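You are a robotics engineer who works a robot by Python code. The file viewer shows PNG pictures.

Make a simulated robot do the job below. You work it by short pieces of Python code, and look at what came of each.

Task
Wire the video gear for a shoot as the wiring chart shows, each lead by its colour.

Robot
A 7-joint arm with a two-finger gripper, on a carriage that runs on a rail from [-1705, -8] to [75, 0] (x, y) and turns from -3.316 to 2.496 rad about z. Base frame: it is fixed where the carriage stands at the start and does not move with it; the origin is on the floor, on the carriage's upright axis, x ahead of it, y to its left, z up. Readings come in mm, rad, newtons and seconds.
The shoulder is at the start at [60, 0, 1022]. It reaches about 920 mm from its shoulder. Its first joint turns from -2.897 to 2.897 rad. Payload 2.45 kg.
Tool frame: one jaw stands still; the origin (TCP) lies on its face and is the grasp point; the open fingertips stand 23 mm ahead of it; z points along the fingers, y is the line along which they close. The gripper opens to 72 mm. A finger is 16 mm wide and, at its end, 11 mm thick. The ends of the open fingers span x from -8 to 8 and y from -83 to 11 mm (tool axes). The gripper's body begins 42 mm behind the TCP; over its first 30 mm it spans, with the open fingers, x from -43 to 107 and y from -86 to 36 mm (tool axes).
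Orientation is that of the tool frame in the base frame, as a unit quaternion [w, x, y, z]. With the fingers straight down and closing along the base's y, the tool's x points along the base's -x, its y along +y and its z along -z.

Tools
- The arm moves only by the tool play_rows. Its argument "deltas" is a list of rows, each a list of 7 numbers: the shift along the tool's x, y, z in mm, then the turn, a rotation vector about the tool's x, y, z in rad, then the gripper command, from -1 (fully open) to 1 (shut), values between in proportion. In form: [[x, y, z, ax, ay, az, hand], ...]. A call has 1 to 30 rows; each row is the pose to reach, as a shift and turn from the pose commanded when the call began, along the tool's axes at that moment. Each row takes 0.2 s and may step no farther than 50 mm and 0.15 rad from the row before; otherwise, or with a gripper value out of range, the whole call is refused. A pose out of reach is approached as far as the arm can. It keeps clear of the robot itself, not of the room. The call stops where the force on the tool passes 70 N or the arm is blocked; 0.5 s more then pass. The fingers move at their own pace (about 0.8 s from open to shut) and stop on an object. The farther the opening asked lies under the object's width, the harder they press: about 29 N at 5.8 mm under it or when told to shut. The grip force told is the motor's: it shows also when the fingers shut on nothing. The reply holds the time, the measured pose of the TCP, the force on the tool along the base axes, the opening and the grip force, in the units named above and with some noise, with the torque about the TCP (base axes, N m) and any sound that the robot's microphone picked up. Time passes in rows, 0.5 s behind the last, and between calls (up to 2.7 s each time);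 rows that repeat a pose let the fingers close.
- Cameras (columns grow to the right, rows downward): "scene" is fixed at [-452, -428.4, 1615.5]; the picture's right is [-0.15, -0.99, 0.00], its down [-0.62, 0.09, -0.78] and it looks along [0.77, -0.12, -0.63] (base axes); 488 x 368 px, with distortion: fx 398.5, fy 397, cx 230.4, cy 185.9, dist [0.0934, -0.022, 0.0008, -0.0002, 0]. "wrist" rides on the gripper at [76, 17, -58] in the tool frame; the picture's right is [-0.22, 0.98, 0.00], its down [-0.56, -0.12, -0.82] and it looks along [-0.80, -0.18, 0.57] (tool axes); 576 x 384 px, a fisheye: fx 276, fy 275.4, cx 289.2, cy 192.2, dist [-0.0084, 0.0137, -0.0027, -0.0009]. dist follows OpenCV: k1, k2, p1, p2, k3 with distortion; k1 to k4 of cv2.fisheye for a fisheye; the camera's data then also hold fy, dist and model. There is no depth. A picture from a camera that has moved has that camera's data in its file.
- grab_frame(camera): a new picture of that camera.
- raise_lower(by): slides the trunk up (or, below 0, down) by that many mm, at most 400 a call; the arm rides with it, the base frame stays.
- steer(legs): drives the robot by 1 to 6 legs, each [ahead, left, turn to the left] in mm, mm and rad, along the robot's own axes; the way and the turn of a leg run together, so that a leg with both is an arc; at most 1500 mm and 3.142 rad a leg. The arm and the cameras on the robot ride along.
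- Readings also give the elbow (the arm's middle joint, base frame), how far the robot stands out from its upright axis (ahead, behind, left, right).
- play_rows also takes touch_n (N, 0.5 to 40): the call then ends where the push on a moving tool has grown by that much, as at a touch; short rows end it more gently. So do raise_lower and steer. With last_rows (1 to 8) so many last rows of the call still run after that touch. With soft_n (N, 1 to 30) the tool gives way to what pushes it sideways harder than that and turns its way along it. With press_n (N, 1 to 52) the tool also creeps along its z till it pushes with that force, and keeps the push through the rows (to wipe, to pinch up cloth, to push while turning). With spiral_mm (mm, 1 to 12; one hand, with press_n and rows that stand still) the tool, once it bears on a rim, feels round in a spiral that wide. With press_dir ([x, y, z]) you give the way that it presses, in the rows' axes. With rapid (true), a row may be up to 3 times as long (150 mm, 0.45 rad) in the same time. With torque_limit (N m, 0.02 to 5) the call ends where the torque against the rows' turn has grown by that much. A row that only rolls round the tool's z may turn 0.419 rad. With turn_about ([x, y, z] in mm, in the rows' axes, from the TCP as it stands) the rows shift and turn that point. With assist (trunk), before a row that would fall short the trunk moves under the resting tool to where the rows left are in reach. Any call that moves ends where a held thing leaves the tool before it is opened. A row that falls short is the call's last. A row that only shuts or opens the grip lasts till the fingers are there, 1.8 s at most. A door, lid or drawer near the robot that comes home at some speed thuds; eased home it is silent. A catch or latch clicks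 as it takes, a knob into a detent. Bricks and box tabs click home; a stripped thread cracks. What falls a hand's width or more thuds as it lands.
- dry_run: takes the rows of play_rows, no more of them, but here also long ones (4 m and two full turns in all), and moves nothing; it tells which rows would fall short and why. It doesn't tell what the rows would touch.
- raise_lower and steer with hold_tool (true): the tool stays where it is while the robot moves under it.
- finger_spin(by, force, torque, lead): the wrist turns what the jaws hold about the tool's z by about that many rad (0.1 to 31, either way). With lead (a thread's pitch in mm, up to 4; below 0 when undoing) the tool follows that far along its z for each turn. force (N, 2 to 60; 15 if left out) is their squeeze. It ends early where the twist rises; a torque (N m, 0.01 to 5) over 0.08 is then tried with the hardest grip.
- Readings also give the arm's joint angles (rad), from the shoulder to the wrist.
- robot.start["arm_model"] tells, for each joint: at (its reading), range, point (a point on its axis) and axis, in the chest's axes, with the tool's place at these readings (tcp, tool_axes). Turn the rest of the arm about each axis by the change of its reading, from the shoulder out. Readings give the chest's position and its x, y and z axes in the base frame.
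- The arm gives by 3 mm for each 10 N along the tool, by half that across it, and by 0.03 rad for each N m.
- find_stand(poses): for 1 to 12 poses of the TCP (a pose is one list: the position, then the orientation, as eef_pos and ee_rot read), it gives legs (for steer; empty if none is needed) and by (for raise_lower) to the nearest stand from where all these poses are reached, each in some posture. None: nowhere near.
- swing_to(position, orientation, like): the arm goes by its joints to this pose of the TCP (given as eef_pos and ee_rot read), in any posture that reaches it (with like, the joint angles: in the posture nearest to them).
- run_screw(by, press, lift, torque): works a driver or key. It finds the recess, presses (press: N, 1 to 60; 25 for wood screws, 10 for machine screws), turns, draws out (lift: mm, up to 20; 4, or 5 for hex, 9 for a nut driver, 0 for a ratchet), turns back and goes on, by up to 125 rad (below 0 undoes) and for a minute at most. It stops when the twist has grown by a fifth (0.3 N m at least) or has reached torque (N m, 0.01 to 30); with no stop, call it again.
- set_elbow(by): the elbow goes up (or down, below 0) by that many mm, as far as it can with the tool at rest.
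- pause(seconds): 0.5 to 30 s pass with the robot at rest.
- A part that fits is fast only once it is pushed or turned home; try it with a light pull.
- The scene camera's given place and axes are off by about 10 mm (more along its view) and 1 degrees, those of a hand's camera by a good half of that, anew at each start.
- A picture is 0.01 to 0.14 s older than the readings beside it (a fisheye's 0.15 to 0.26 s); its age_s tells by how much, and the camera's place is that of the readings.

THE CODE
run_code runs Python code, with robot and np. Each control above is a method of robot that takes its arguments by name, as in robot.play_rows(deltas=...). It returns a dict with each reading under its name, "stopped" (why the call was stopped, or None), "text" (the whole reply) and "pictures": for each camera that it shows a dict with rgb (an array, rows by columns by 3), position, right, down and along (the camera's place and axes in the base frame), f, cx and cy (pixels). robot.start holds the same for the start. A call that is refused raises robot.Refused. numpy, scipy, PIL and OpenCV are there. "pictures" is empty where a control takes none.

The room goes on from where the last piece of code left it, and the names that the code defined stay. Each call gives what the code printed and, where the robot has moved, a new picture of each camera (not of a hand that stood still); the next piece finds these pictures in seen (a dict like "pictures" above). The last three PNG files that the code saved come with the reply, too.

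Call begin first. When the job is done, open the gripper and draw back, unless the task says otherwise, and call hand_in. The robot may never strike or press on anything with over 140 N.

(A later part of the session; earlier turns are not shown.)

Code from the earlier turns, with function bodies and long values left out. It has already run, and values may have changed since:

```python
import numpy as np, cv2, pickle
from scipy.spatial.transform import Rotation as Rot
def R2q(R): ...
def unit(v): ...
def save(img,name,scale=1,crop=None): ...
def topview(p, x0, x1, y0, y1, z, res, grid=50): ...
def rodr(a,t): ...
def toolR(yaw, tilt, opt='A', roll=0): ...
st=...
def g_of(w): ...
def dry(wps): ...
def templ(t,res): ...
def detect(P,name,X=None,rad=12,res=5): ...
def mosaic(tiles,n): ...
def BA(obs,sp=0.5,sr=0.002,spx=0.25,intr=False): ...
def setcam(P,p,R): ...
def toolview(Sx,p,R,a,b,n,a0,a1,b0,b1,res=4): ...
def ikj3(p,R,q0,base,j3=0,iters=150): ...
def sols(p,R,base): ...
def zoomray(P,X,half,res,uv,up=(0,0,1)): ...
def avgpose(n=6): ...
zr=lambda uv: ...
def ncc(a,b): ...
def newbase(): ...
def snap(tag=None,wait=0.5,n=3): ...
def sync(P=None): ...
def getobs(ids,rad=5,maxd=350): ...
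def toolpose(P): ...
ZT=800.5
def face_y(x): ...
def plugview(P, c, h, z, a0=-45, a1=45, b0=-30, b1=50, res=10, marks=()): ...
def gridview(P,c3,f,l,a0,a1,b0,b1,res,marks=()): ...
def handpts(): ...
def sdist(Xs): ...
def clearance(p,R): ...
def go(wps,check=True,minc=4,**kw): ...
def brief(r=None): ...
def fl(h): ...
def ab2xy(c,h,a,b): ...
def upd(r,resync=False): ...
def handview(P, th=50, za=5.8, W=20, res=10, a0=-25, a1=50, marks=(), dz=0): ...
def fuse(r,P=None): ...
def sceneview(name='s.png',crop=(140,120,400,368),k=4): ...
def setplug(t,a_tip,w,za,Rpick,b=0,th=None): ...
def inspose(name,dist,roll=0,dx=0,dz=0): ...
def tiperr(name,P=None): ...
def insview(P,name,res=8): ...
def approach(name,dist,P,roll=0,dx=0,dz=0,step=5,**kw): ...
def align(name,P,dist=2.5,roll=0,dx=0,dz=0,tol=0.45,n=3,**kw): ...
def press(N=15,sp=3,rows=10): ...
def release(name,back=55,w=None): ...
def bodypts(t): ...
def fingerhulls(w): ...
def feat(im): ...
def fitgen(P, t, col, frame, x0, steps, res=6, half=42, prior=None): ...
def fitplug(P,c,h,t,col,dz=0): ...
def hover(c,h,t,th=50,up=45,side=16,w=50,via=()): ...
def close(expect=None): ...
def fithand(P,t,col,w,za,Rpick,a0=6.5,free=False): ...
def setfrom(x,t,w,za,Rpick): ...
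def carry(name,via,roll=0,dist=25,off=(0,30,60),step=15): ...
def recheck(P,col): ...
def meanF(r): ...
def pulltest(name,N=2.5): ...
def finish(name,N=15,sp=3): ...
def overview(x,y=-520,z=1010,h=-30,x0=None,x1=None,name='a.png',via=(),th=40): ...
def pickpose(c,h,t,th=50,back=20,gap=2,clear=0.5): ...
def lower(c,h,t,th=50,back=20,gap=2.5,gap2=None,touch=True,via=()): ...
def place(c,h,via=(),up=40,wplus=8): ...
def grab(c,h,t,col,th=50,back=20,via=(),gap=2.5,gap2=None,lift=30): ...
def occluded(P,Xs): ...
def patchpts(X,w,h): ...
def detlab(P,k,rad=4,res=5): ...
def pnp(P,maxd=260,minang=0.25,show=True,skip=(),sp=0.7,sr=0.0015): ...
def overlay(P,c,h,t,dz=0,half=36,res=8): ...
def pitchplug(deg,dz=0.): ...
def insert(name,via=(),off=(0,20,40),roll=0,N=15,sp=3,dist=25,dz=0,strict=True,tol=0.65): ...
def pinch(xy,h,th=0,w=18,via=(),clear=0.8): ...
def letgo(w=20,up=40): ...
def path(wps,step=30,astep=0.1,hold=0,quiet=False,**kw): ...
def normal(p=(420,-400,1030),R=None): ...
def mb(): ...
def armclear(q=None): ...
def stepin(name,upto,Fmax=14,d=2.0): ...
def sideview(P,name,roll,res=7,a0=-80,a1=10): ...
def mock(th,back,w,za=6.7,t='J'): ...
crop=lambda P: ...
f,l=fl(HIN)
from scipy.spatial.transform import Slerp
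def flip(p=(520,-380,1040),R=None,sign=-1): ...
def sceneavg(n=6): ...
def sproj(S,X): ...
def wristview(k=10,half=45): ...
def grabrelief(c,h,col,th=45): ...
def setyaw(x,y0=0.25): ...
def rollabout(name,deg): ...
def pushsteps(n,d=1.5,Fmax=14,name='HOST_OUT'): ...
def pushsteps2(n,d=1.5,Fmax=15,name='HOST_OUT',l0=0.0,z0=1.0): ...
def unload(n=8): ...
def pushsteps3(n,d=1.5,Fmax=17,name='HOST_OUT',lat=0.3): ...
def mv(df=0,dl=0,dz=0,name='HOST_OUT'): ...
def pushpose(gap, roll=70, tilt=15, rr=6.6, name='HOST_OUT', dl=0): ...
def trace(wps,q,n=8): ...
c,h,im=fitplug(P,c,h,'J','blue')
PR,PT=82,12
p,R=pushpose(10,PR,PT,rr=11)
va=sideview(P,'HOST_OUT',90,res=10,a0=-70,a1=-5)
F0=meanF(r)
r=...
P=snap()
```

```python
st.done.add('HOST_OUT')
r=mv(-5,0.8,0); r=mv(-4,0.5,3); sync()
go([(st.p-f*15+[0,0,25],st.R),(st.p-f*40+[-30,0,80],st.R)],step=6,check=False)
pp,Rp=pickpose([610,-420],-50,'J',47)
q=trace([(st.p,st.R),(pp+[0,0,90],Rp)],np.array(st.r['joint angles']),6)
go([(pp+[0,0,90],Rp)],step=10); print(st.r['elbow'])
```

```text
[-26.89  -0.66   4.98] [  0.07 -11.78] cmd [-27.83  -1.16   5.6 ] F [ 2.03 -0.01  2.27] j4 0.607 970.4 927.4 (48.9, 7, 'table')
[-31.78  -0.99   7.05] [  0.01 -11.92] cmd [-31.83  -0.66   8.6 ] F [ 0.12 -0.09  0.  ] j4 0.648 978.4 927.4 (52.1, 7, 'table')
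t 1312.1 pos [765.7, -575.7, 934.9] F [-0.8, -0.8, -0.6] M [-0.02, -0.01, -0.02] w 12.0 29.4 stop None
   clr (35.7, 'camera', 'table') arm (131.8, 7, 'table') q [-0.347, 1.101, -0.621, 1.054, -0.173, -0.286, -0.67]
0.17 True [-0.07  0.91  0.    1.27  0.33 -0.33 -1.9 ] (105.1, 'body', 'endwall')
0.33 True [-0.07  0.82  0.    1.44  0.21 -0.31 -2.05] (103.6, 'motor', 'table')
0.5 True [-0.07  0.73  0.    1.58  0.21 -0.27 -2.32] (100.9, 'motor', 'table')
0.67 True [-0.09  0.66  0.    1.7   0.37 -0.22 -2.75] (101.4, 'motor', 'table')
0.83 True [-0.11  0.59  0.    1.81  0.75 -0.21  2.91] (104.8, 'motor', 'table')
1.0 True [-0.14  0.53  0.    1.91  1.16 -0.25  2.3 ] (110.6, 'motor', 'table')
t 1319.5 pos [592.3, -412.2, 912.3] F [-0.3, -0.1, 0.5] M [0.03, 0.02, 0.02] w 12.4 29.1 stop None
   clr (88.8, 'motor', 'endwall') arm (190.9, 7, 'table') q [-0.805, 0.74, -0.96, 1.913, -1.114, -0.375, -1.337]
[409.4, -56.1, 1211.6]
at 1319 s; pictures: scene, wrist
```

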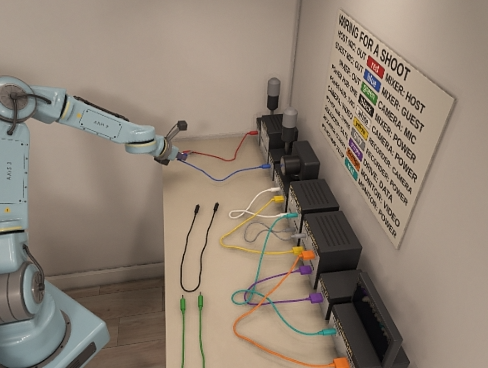

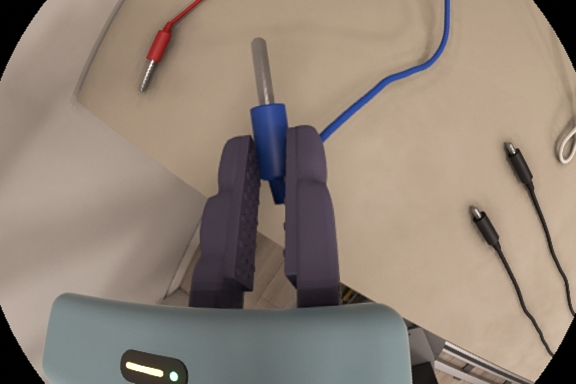

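```python
st.pk['th']=47
place(np.array([615,-440.]),-10,up=50)
P=overview(640,-450,980,h=-10,x0=520,x1=860,th=35); print(st.r['elbow'])
```

```text
placed, dz -0.24853487965947352
t 1330.4 pos [597.2, -445.6, 865.3] F [-0.4, -0.3, -0.4] M [-0.01, 0.03, 0.01] w 19.8 0.1 stop None
   clr (21.7, 'motor', 'table') arm (141.8, 7, 'table') q [-0.44, 0.838, -0.798, 1.782, -1.011, -1.096, -1.695]
t 1331.8 pos [639.6, -449.3, 981.7] F [0.4, 0.5, -0.1] M [0.01, 0.0, -0.02] w 71.4 0.1 stop None
   clr (73.8, 'motor', 'table') arm (273.0, 7, 'mic2') q [-0.513, 0.787, -0.939, 1.405, -1.55, -1.204, -0.974]
[404.5, -140.7, 1200.1]
at 1332 s; pictures: scene, wrist, a.png
```

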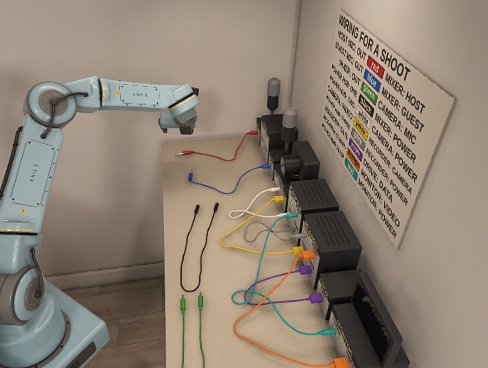

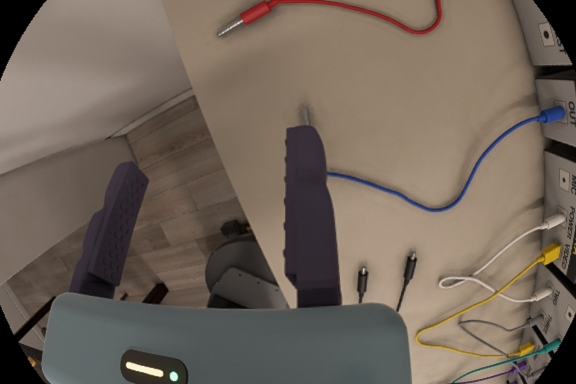

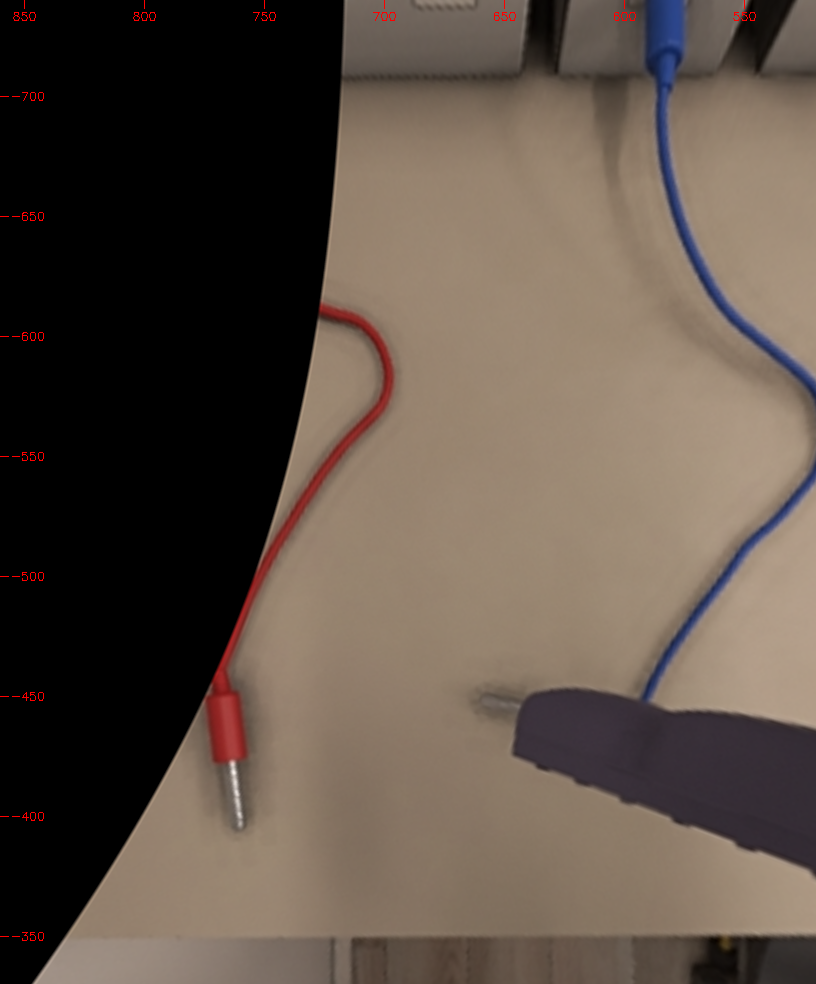

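```python
P=overview(735,-470,900,h=-50,x0=640,x1=840,th=35); print(st.r['elbow'])
```

```text
t 1334.6 pos [736.1, -470.7, 896.9] F [0.2, -0.9, -0.1] M [0.02, 0.0, -0.03] w 71.4 0.1 stop None
   clr (61.0, 'body', 'endwall') arm (140.8, 7, 'endwall') q [-0.623, 1.159, -1.138, 1.091, -1.733, -0.953, -0.019]
[489.4, -120.3, 1074.0]
at 1335 s; pictures: scene, wrist, a.png
```

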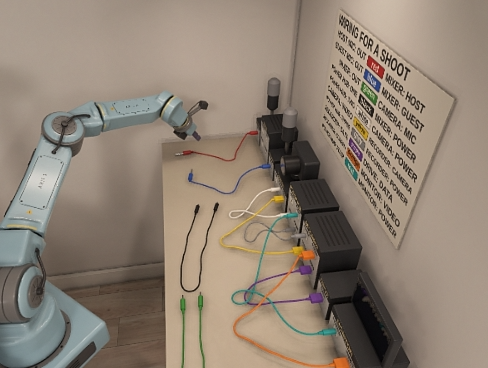

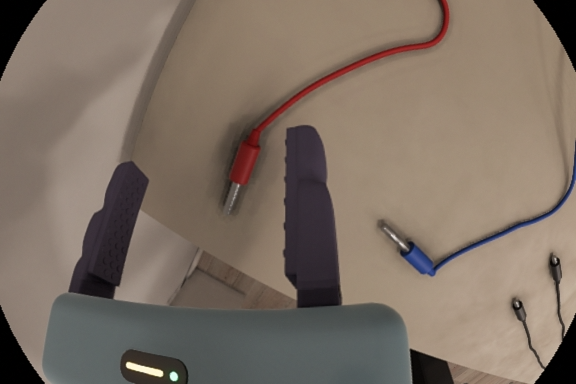

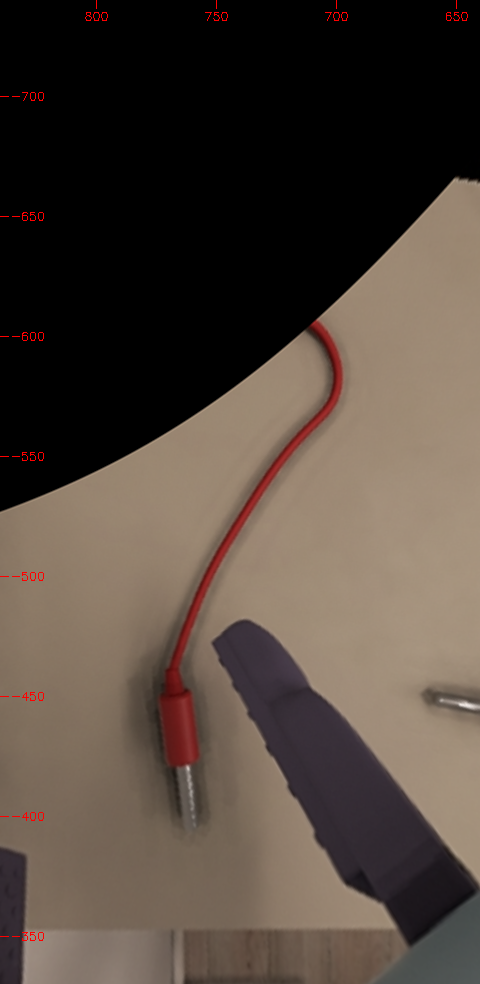

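```python
r=upd(robot.set_elbow(by=80),True); print(r['joint angles'],r['elbow'])
pinch((756,-494),-78,th=38,w=22)
sync(); p=st.p.copy()
go([(p+[-40,-5,3],st.R),(p+[-80,-10,3],st.R)],step=4,check=False)
P=snap(); save(P['rgb'],'w.png',2)
```

```text
[-0.342, 0.932, -0.347, 1.093, -2.824, -0.649, 0.405] [428.4, -188.1, 1138.0]
pinch dz 1.19486559316465
closed w 2.1 28.8 F [-1.0, 0.5, 0.4]
t 1349.6 pos [664.2, -497.2, 829.2] F [0.1, 0.1, -0.7] M [0.01, -0.02, 0.02] w 2.1 28.9 stop None
   clr (33.6, 'motor', 'table') arm (122.9, 7, 'table') q [-0.59, 1.108, -0.881, 1.293, -2.435, -0.583, 0.623]
at 1350 s; pictures: scene, wrist, w.png
```

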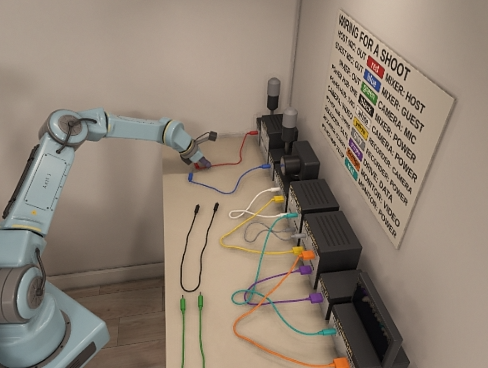

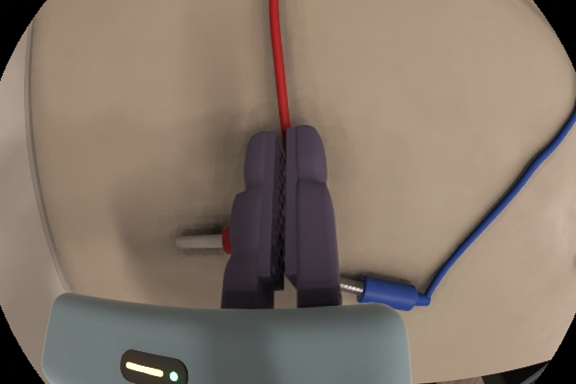

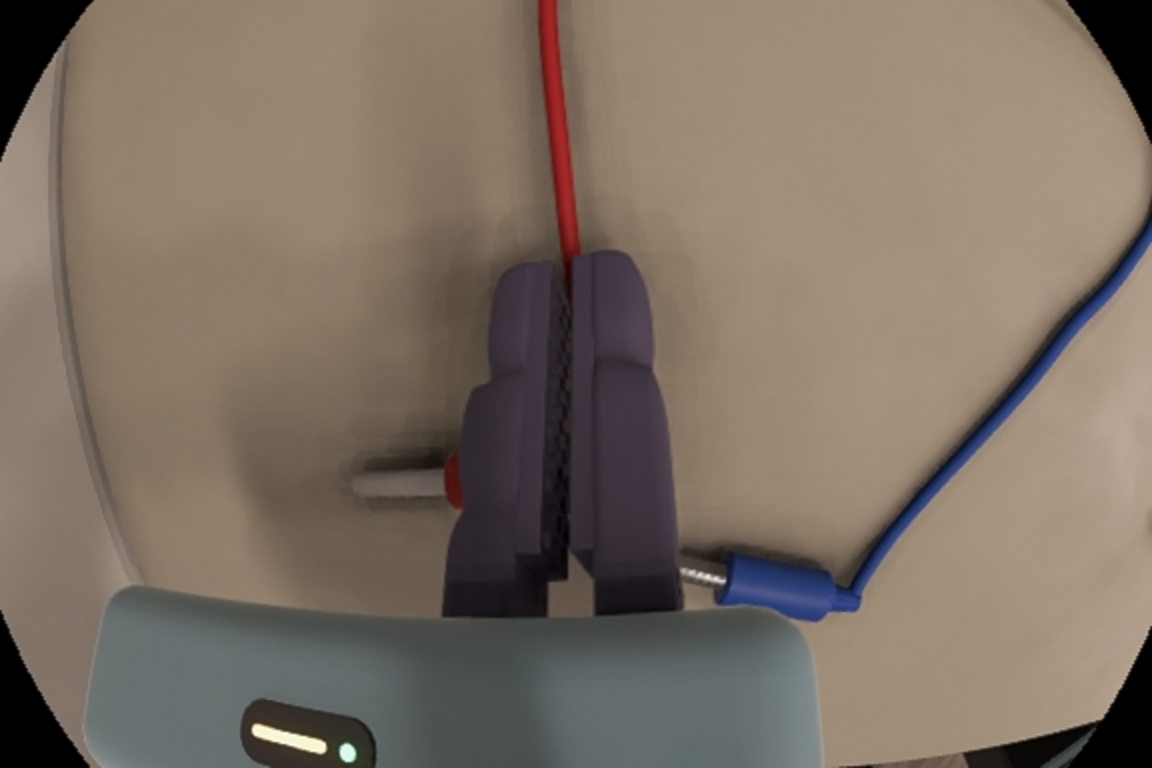

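```python
letgo(); sync()
go([(np.array([640,-460,950.]),toolR(-10,40,'B'),50)],step=15)
r=upd(robot.set_elbow(by=80),True); print(r['joint angles'],r['elbow'])
P=snap(); save(topview(P,560,840,-720,-350,ZT+5,2.6),'a.png')
mock(48,20,12.4)
for name in ('MIX_HOST','MIX_GUEST'):
  for roll in (20,30,40,50,55,60,65,70):
    p,R=inspose(name,-35,roll); W=p-R[:,2]*181.6; hd=np.hypot(W[0]-71.6,W[1]-0.8); print(name,roll,W.round(),hd.round(1),np.hypot(hd-60,W[2]-927).round(1),clearance(*inspose(name,-30,roll)))
```

```text
t 1356.2 pos [641.9, -460.3, 949.6] F [-0.4, 0.6, 0.3] M [-0.03, -0.01, 0.01] w 49.8 0.1 stop None
   clr (79.4, 'motor', 'table') arm (240.7, 7, 'table') q [0.136, 0.658, 0.176, 1.471, -2.409, -0.572, -0.908]
[0.136, 0.658, 0.176, 1.471, -2.409, -0.572, -0.906] [299.2, -251.8, 1224.6]
plug tilt 48.00000000000001 tip [30.3  -6.2  55.53]
MIX_HOST 20 [ 680. -549.  965.] 820.3 761.2 (-2.3, 'camera', 'mixer')
MIX_HOST 30 [ 659. -549.  954.] 804.8 745.3 (-2.5, 'camera', 'mixer')
MIX_HOST 40 [ 640. -550.  939.] 791.3 731.4 (-2.0, 'camera', 'mixer')
MIX_HOST 50 [ 624. -550.  922.] 779.9 719.9 (1.8, 'camera', 'guest')
MIX_HOST 55 [ 617. -550.  912.] 775.2 715.3 (-1.6, 'camera', 'guest')
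MIX_HOST 60 [ 611. -550.  902.] 771.0 711.5 (-1.9, 'camera', 'guest')
MIX_HOST 65 [ 606. -550.  891.] 767.5 708.5 (-1.9, 'camera', 'guest')
MIX_HOST 70 [ 602. -550.  880.] 764.7 706.3 (-1.9, 'camera', 'guest')
MIX_GUEST 20 [ 620. -550.  965.] 777.1 718.1 (16.3, 'camera', 'mixer')
MIX_GUEST 30 [ 599. -550.  954.] 762.4 702.9 (24.7, 'camera', 'mic2')
MIX_GUEST 40 [ 580. -550.  939.] 749.6 689.7 (14.2, 'camera', 'guest')
MIX_GUEST 50 [ 564. -550.  922.] 738.9 678.9 (1.5, 'camera', 'guest')
MIX_GUEST 55 [ 557. -550.  912.] 734.4 674.6 (-2.0, 'camera', 'guest')
MIX_GUEST 60 [ 551. -550.  902.] 730.5 671.0 (-2.2, 'camera', 'guest')
MIX_GUEST 65 [ 546. -550.  891.] 727.3 668.3 (-1.7, 'camera', 'guest')
MIX_GUEST 70 [ 542. -550.  880.] 724.7 666.4 (-1.2, 'camera', 'guest')
at 1357 s; pictures: scene, wrist, a.png
```

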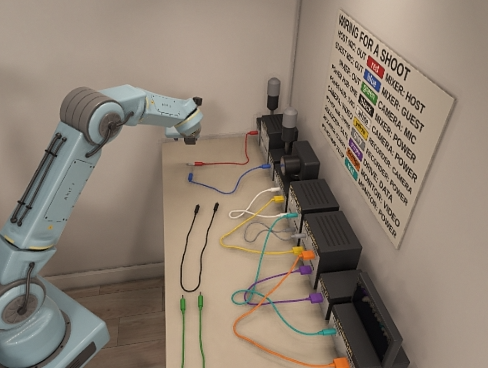

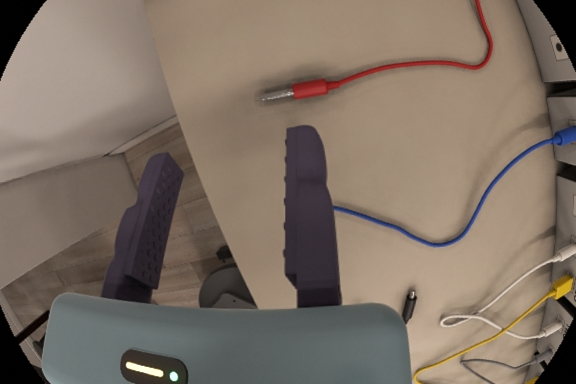

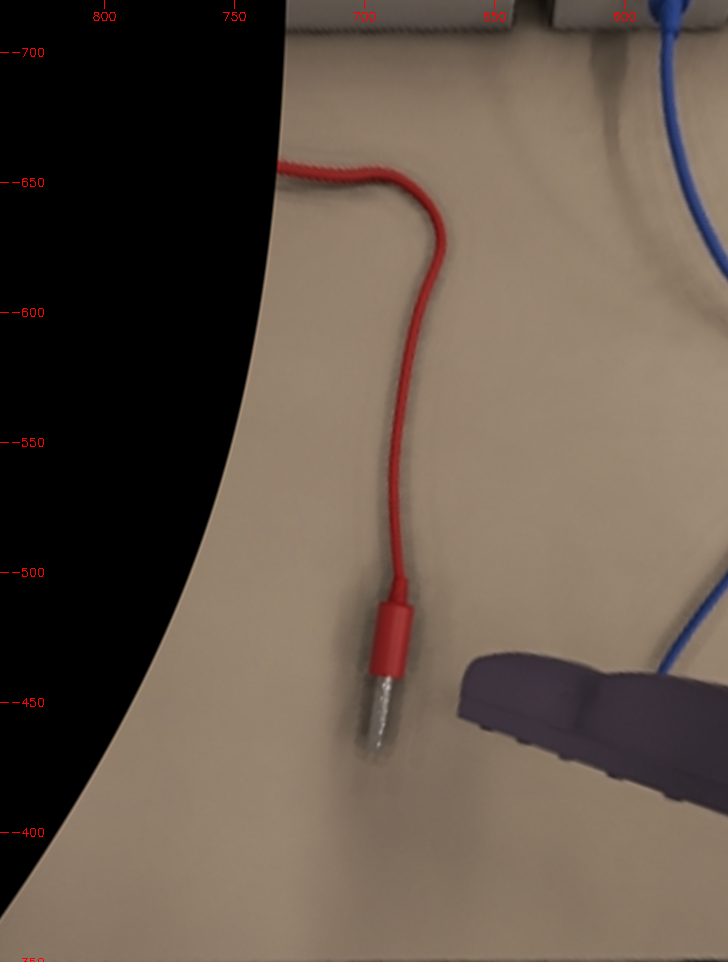

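```python
mock(53,22,12.4)
for roll in (45,50,55,60):
    p,R=inspose('MIX_HOST',-35,roll); W=p-R[:,2]*181.6; hd=np.hypot(W[0]-71.6,W[1]-0.8); print(roll,W.round(),hd.round(1),np.hypot(hd-60,W[2]-960).round(1),clearance(*inspose('MIX_HOST',-30,roll)))
def cagepose(c,h,th,w=13.4,back=22,clear=0.6):
    # the middle of the finger's end, as seen at the plug's axis height, stays near the same place
    f_,l_=fl(h); R=toolR(h,th,'B'); a=13.8-back
    return np.array([c[0],c[1],ZT+clear])+f_*a-l_*w/2-R@np.array([-8,0,23.]),R
b=[71.6,0.8,960,-0.7449]
def trace2(wps,q,n=6,b=None):
    b=b or mb(); out=[]
    for (pa,Ra),(pb,Rb) in zip(wps[:-1],wps[1:]):
        s_=Slerp([0,1],Rot.from_matrix([Ra,Rb]))
        for t in np.linspace(0,1,n+1)[1:]:
            p=np.array(pa)*(1-t)+np.array(pb)*t; R=s_(t).as_matrix(); q,ok=ikj3(p,R,q,b); out.append((ok,q.copy(),clearance(p,R)))
        print('  ',all(o[0] for o in out[-n:]),np.round(q,2),min(o[2] for o in out[-n:]))
    return q
c0=[689.5,-474]; c1=[675,-490]; up=np.array([0,0,30.])
A=cagepose(c0,83,0); B=cagepose([680,-480],160,0); C=cagepose(c1,240,0); D=cagepose(c1,240,53); E=inspose('MIX_HOST',25,55); F_=inspose('MIX_HOST',-30,55)
wps=[A,(A[0]+up,A[1]),(B[0]+up,B[1]),(C[0]+up,C[1]),C,cagepose(c1,240,26),D,(D[0]+2*up,D[1]),(E[0]+[0,20,30],E[1]),E,F_]
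for s_ in sols(*A,b):
    print('start',np.round(s_,2)); trace2(wps,s_,8,b)
```

```text
plug tilt 53.0 tip [28.52 -6.2  60.34]
45 [ 641. -536.  921.] 782.4 723.4 (12.0, 'camera', 'mixer')
50 [ 634. -536.  913.] 777.4 719.0 (13.3, 'camera', 'guest')
55 [ 628. -536.  904.] 773.1 715.2 (11.2, 'camera', 'guest')
60 [ 623. -536.  895.] 769.3 712.3 (10.0, 'motor', 'table')
start [-0.1   1.29  0.    0.49 -0.49  1.63  0.56]
   True [-0.1   1.27  0.    0.44 -0.53  1.72  0.52] (66.4, 'camera', 'table')
   True [-0.09  1.18  0.    0.63 -0.47  1.58 -0.77] (92.6, 'camera', 'table')
   True [-0.07  1.17  0.    0.67 -0.46  1.56 -2.18] (92.6, 'camera', 'table')
   True [-0.07  1.2   0.    0.7  -0.43  1.48 -2.15] (62.6, 'camera', 'table')
   True [-0.19  1.18  0.    0.79 -0.9   1.42 -1.82] (45.5, 'motor', 'table')
   True [-0.3   1.27  0.    0.77 -1.44  1.62 -1.62] (13.0, 'motor', 'table')
   True [-0.3   1.18  0.    0.77 -1.45  1.68 -1.72] (20.5, 'motor', 'table')
   True [-0.06  1.11  0.    1.12 -2.43  0.49  0.27] (42.1, 'motor', 'table')
   True [-0.04  1.2   0.    1.03 -2.45  0.47  0.29] (12.1, 'motor', 'table')
   True [ 0.02  1.33  0.    0.71 -2.08  0.3  -0.05] (11.2, 'camera', 'guest')
start [-0.1   1.29  0.    0.49 -2.66 -1.63 -1.61]
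   True [-0.1   1.27  0.    0.44 -2.62 -1.72 -1.57] (66.4, 'camera', 'table')
   True [-0.09  1.18  0.    0.63 -2.68 -1.58 -2.98] (92.6, 'camera', 'table')
   True [-0.07  1.17  0.    0.67 -2.68 -1.56  1.87] (92.6, 'camera', 'table')
   True [-0.07  1.2   0.    0.7  -2.71 -1.48  1.84] (62.6, 'camera', 'table')
   True [-0.19  1.18  0.    0.79  3.06 -1.42  2.14] (45.5, 'motor', 'table')
   True [-0.3   1.27  0.    0.77  2.67 -1.62  2.48] (13.0, 'motor', 'table')
   True [-0.3   1.18  0.    0.77  2.71 -1.68  2.44] (20.5, 'motor', 'table')
   True [-0.06  1.11  0.    1.12  0.96 -0.49 -2.62] (42.1, 'motor', 'table')
   True [-0.04  1.2   0.    1.03  0.93 -0.47 -2.62] (12.1, 'motor', 'table')
   True [ 0.02  1.33  0.    0.71  1.21 -0.3  -3.04] (11.2, 'camera', 'guest')
at 1357 s; pictures: none, as the robot has not moved
```

```python
r=upd(robot.raise_lower(by=60),True); sync()
go([(np.array([560,-400,1010.]),st.R)],quiet=True)
p0=np.array([580,-400,1000.]); R0=toolR(83,0,'B')
S=sols(p0,R0,mb()); print([np.round(s,2).tolist() for s in S]); q=[s_ for s_ in S if s_[5]>0][0]
r=upd(robot.swing_to(position=[float(v) for v in p0],orientation=R2q(R0),like=[float(v) for v in q]),True); brief(); print(r['joint angles'],r['elbow'])
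sync(); p,R=cagepose(c0,83,0)
go([(p+[12,-10,45],R,45)],step=15); P=snap(); c,h,im=fitplug(P,np.array(c0),83,'J','red'); save(cv2.resize(im,(500,500)),'a.png')
```

```text
[[-0.09, 0.66, 0.0, 1.36, -0.37, 1.33, 0.66], [-0.09, 0.66, 0.0, 1.36, -2.77, -1.33, -1.73]]
t 1363.9 pos [580.3, -399.3, 999.3] F [-0.2, 0.1, -0.8] M [0.01, 0.02, -0.01] w 49.8 0.1 stop None
[-0.094, 0.658, -0.014, 1.354, -0.367, 1.335, 0.654] [335.6, -210.0, 1286.8]
NOT IN REACH: would fall short: row 1 (row 1: the arm is stretched; short by 10.0 mm and 0.0 rad; no clear posture reaches the last pose from here; it does with the tool turned by [-0.07, -0.524, 0.0] rad about the base axes; with assist the robot looks for a place from which the rows are in reach)
Traceback (most recent call last):
  File "code148", line 7, in <module>
    go([(p+[12,-10,45],R,45)],step=15); P=snap(); c,h,im=fitplug(P,np.array(c0),83,'J','red'); save(cv2.resize(im,(500,500)),'a.png')
    ~~^^^^^^^^^^^^^^^^^^^^^^^^^^^^^^^^
  File "code26", line 34, in go
    print('NOT IN REACH:',d['text']); raise RuntimeError('reach')
                                      ^^^^^^^^^^^^^^^^^^^^^^^^^^^
RuntimeError: reach
at 1364 s; pictures: scene, wrist
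```

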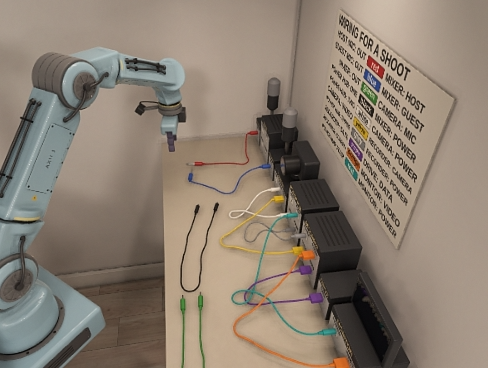

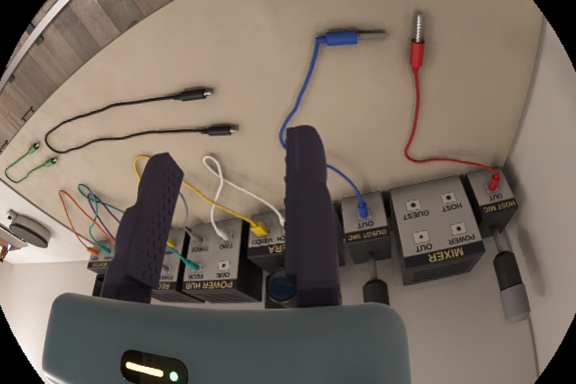

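```python
sync(); p,R=cagepose(c0,83,0)
go([(p+[-25,20,45],R,45)],step=15); P=snap(); c,h,im=fitplug(P,np.array(c0),83,'J','red'); save(cv2.resize(im,(500,500)),'a.png')
pp,Rp=pickpose(c,h,'J',0,21,3); W=pp-Rp[:,2]*181.6; print(W,np.hypot(W[0]-71.6,W[1]))
```

```text
t 1367.2 pos [672.8, -456.4, 869.6] F [0.0, -0.8, 0.5] M [-0.02, 0.01, 0.02] w 45.4 0.1 stop None
   clr (107.6, 'camera', 'table') arm (137.6, 7, 'endwall') q [-0.113, 1.103, -0.026, 0.846, -0.379, 1.414, 0.637]
fit red [ 689.04 -472.18   81.44] q 0.89
[ 698.75 -472.84 1005.6 ] 785.4257626311493
at 1368 s; pictures: scene, wrist, a.png
```

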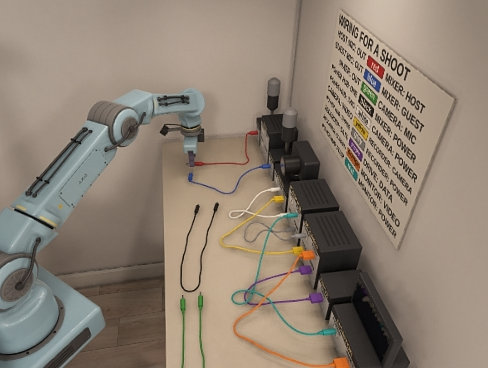

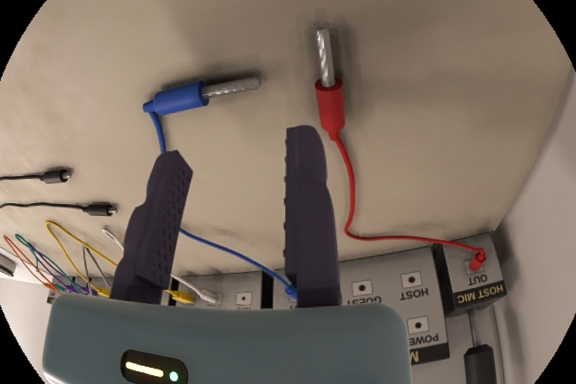

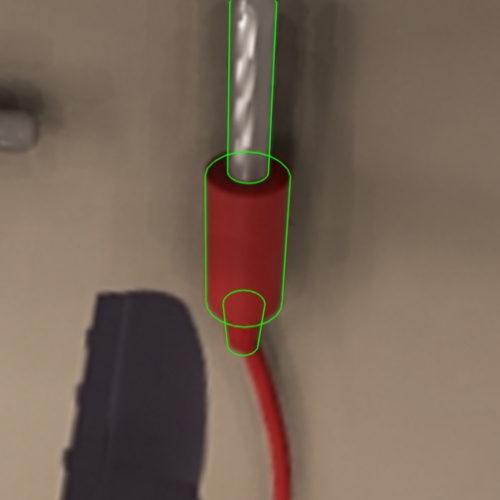

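```python
lower(c,h,'J',th=0,back=21,gap=3,gap2=3); close(12.6); sync()
up=np.array([0,0,25.])
B=cagepose([680,-478],160,0,back=21); C=cagepose(c1,240,0,back=21)
go([(st.p+up,st.R)],step=6,quiet=True,check=False)
go([(B[0]+up,B[1]),(C[0]+up,C[1])],step=6,astep=0.07)
P=snap(); save(sceneavg(3)['rgb'],'s.png',6,(130,90,310,230))
```

```text
touch True corner z 800.57 err a,b,z [-0.27  1.33  0.09] F [-0.3, 1.1, 0.5] w 19.4 (113.6, 7, 'endwall')
closed w 11.8 28.6 F [0.1, 0.5, 0.2]
t 1387.2 pos [667.3, -486.9, 850.1] F [0.6, -0.1, -0.1] M [0.03, 0.04, -0.01] w 11.8 28.5 stop None
   clr (87.2, 'camera', 'table') arm (143.1, 7, 'endwall') q [0.04, 1.203, 0.337, 0.728, -0.764, 1.473, -2.019]
at 1388 s; pictures: scene, wrist, s.png
```

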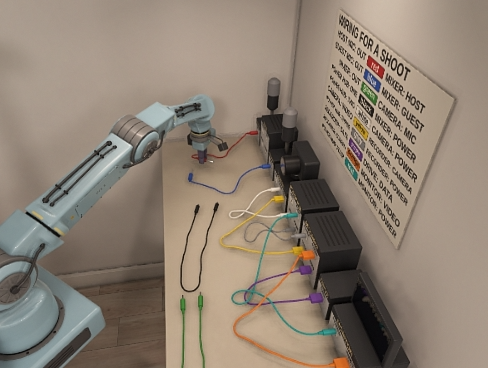

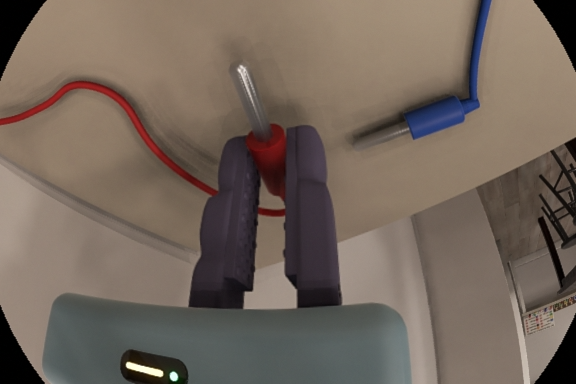

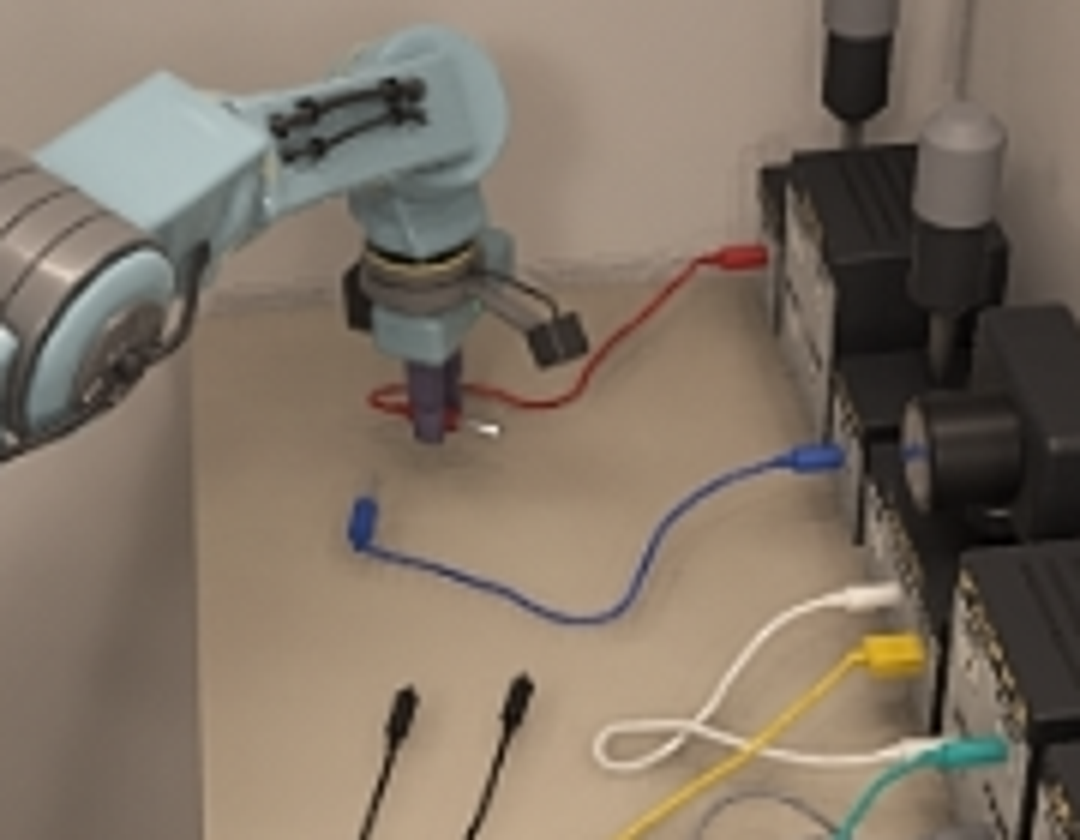

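```python
sync(); go([(C[0]+[0,0,6],C[1])],step=4,quiet=True,check=False); sync()
r=go([(C[0]+[0,0,-2.5],C[1])],step=1.0,quiet=True,check=False,touch_n=2); pf,Rf=fuse(r); corner=pf+Rf@np.array([-8,0,23.]); print(r['stopped'],corner)
sync(); path([(st.p+[0,0,0.8],st.R,g_of(15))],hold=4,quiet=True); print(st.r['gripper_width'])
f2,l2=fl(240); corner=corner+[0,0,1.2]-l2*0.7
P=snap(); ims=[crop(P)]
for ths in ((8,16,26),(35,44,53)):
    wp=[(corner-toolR(240,t,'B')@np.array([-8,0,23.]),toolR(240,t,'B')) for t in ths]
    r=go(wp,step=2,astep=0.04,hold=1,check=False,touch_n=4); P=snap(); ims.append(crop(P))
    pf,Rf=fuse(st.r); print(pf+Rf@np.array([-8,0,23.])-corner,st.r['elbow'])
    if r['stopped']: break
save(P['rgb'],'w.png',2)
```

```text
stopped in row 10: the force on the tool changed by as much as was asked; the commanded pose now lies on the row's line, as far along as the tool got [ 673.25 -480.11  800.58]
15.3
t 1397.8 pos [673.8, -476.9, 825.6] F [0.3, -0.4, 0.1] M [0.03, 0.0, 0.0] w 15.3 0.5 stop None
   clr (46.2, 'motor', 'table') arm (96.6, 7, 'endwall') q [-0.161, 1.215, 0.087, 0.801, -0.976, 1.4, -1.759]
[-0.21 -0.15 -0.46] [445.1, -255.3, 1095.2]
t 1402.1 pos [679.4, -469.2, 821.9] F [-0.4, 0.3, 0.0] M [0.0, 0.0, 0.0] w 15.3 0.4 stop None
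   > mean force: [-0.23, 0.05, 0.23]
   clr (13.7, 'motor', 'table') arm (58.0, 7, 'endwall') q [-0.363, 1.321, -0.192, 0.757, -1.215, 1.52, -1.613]
[-0.16 -0.67 -0.86] [486.5, -198.4, 1049.8]
at 1403 s; pictures: scene, wrist, w.png
```

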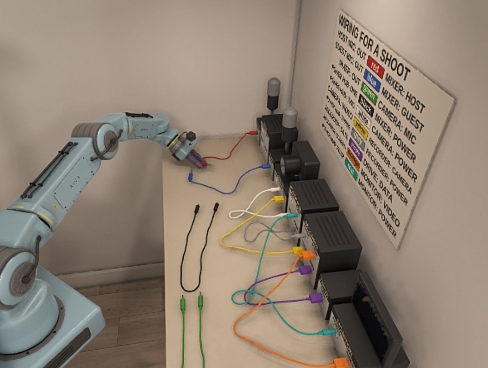

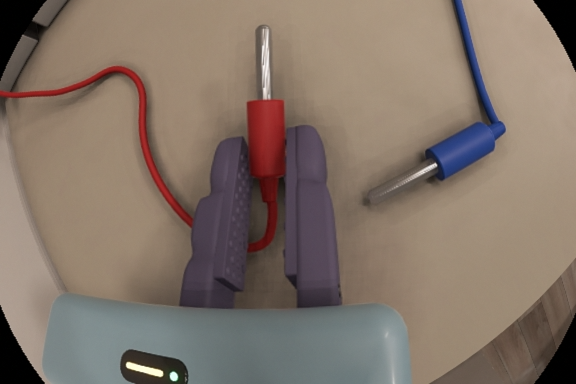

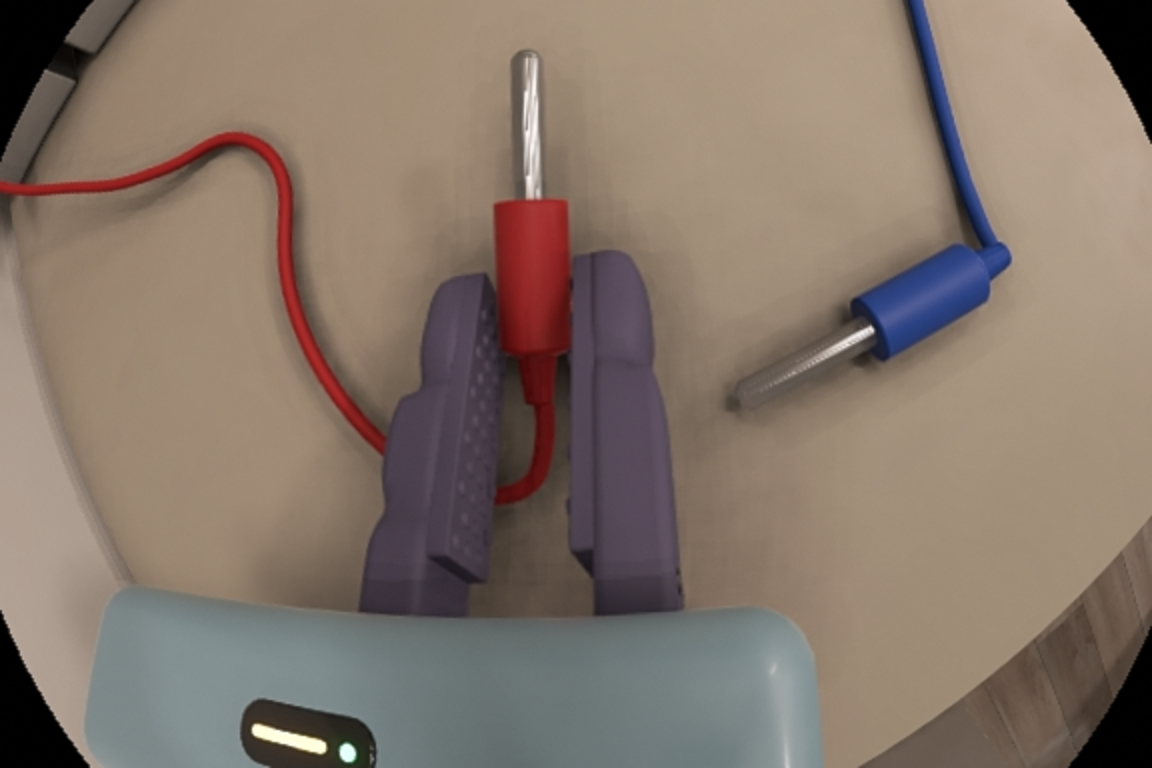

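```python
close(12.6); Pk=snap(); print((Pk['tp2']+Pk['tR2']@np.array([-8,0,23.]))[2]); sync(); go([(st.p+[0,0,30],st.R)],step=6,quiet=True,check=False)
P0=P=snap(); w=P['w']; x,im=fithand(P,'J','red',w,6.7,Pk['tR2'],a0=8); setfrom(x,'J',w,6.7,Pk['tR2']); st.pl['col']='red'; st.pk['th']=53
save(np.hstack([cv2.resize(im,(600,600)),cv2.resize(handview(P,th=53,za=6.7,W=w,a0=-25,a1=55),(375,600),interpolation=cv2.INTER_AREA)]),'h.png')
for roll in (48,52,56):
    p,R=inspose('MIX_HOST',-35,roll); W=p-R[:,2]*181.6; hd=np.hypot(W[0]-71.6,W[1]-0.8); print(roll,W.round(),hd.round(1),np.hypot(hd-60,W[2]-986).round(1),clearance(*inspose('MIX_HOST',-30,roll)))
```

```text
closed w 12.2 27.6 F [0.0, 0.0, -0.3]
800.9776203948707
in hand a,b,yaw [9.23 0.81 1.31] q 0.99
plug tilt 52.839246450302376 tip [29.25 -7.18 61.05]
48 [ 636. -535.  916.] 778.2 721.6 (14.0, 'camera', 'mixer')
52 [ 631. -535.  909.] 774.5 718.6 (12.7, 'camera', 'guest')
56 [ 626. -535.  902.] 771.1 716.1 (11.0, 'motor', 'table')
at 1407 s; pictures: scene, wrist, h.png
```

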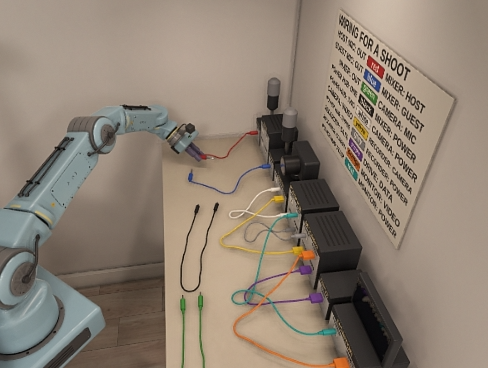

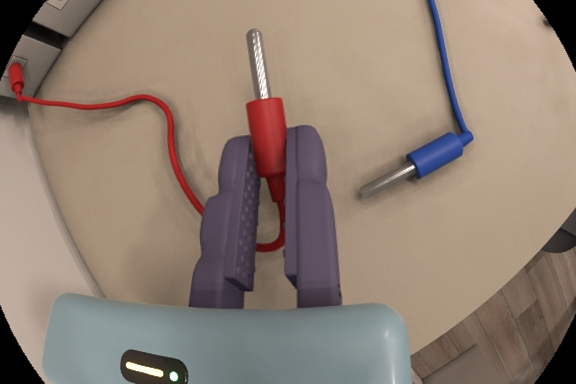

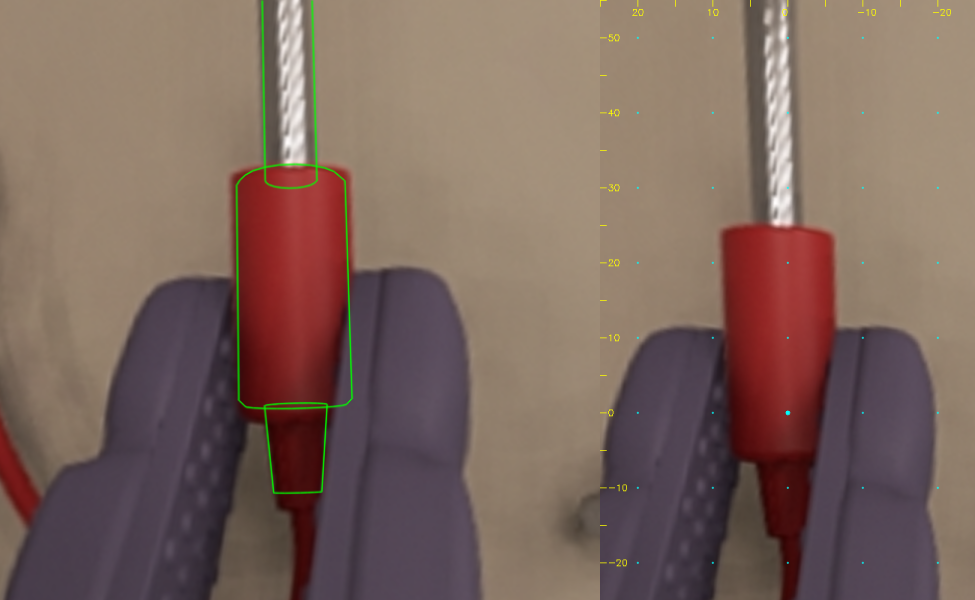

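```python
def fithand5(P,t,col,w,Rpick,x0,steps=(2,1,2,2,5)):
    uT=Rpick.T@np.array([0,0,1.]); uT[1]=0; uT=unit(uT); fT=np.array([-uT[2],0,uT[0]]); lT=np.array([0,-1.,0])
    def frame(x):
        A=np.stack([fT,lT,uT],1)@rodr([0,1,0],-np.radians(x[4]))@rodr([0,0,1],np.radians(x[2]))
        return P['tp2']+P['tR2']@(np.array([-8,-w/2,23.])+fT*x[0]+lT*x[1]+uT*x[3]),P['tR2']@A
    x,q,im=fitgen(P,t,col,frame,list(x0),list(steps),res=8,half=48); print('a,b,yaw,z,pitch',x,'q',round(q,2)); return x,im
ims=[]
for p0 in (10,20,30):
    x5,im=fithand5(P,'J','red',w,Pk['tR2'],[7,0,0,10,p0]); ims.append(cv2.resize(im,(500,500)))
save(np.hstack(ims),'h.png'); save(sceneavg(8)['rgb'],'s.png',12,(170,125,250,185))
```

```text
a,b,yaw,z,pitch [ 7.42 -0.77 -0.11 12.9   9.59] q 0.99
a,b,yaw,z,pitch [ 7.57 -0.87 -2.88 13.54 19.52] q 0.98
a,b,yaw,z,pitch [ 7.43 -0.8  -0.43 13.   10.69] q 0.99
at 1407 s; pictures: h.png, s.png
```

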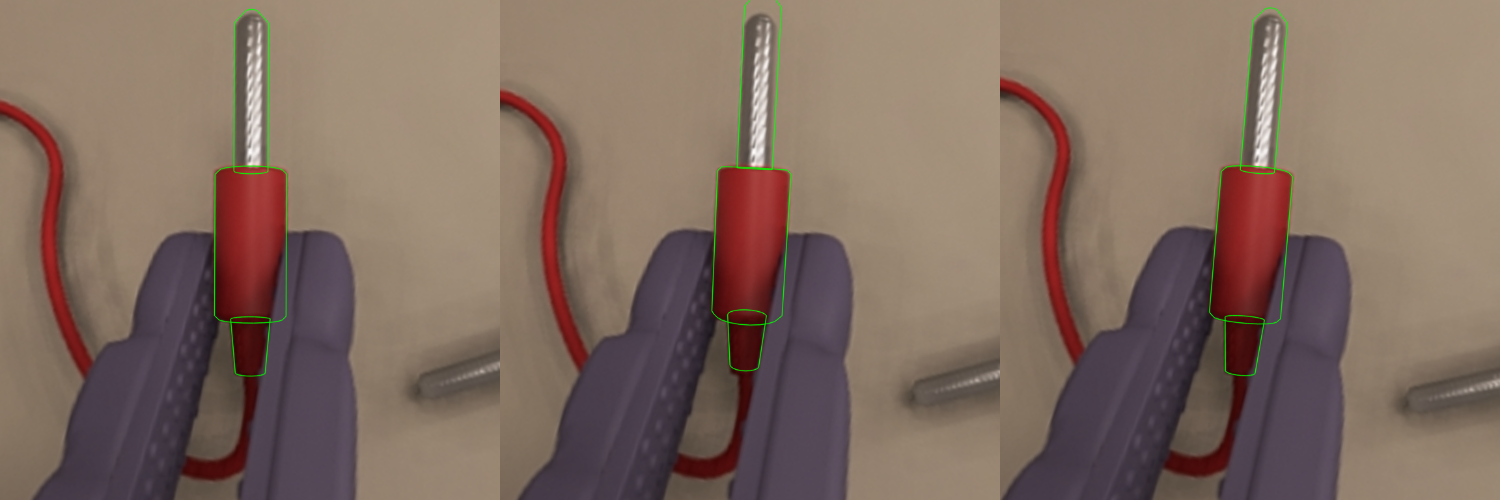

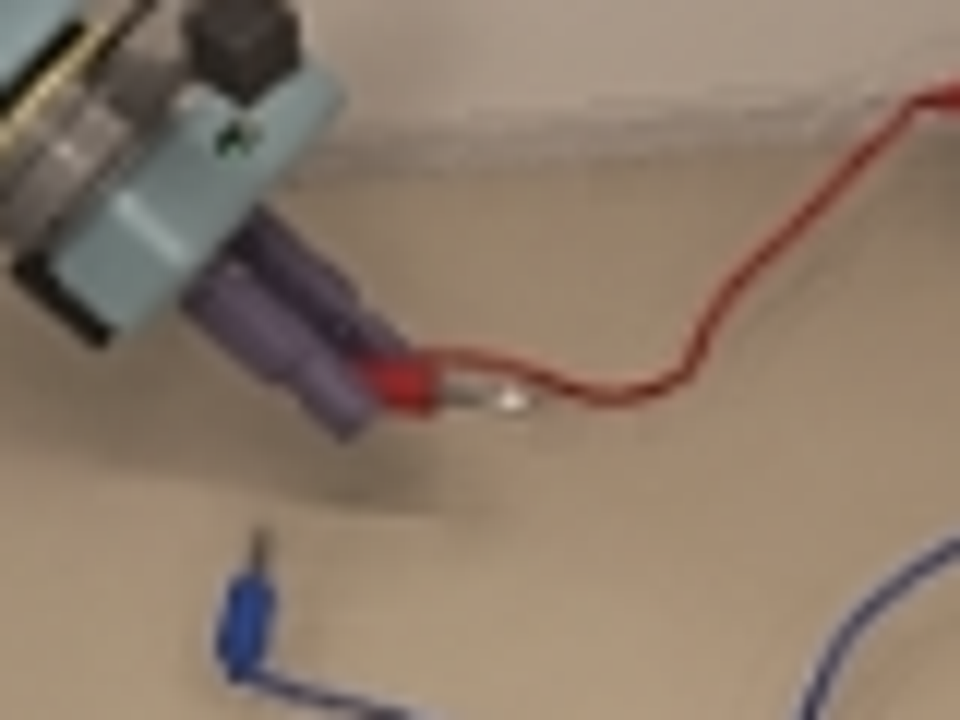

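```python
pk,Rk=Pk['tp2'].copy(),Pk['tR2'].copy()
sync(); go([(pk+[0,0,6],Rk)],step=5,quiet=True,check=False); sync()
r=go([(pk+[0,0,-2.5],Rk)],step=1.0,quiet=True,check=False,touch_n=2); print((fuse(r)[0]-pk)); sync()
go([(st.p+st.R[:,1]*3+[0,0,0.8],st.R,20)],step=1,hold=4,quiet=True,check=False); Pa=snap()
go([(st.p+st.R[:,1]*4,st.R,29)],step=1,hold=4,quiet=True,check=False); P=snap()
crop2=lambda P: cv2.resize(P['rgb'][0:260,180:380],None,fx=3.5,fy=3.5,interpolation=cv2.INTER_CUBIC)
save(np.hstack([crop2(Pa),crop2(P)]),'h.png')
```

```text
[-0.2  -0.2  -1.57]
at 1415 s; pictures: scene, wrist, h.png
```

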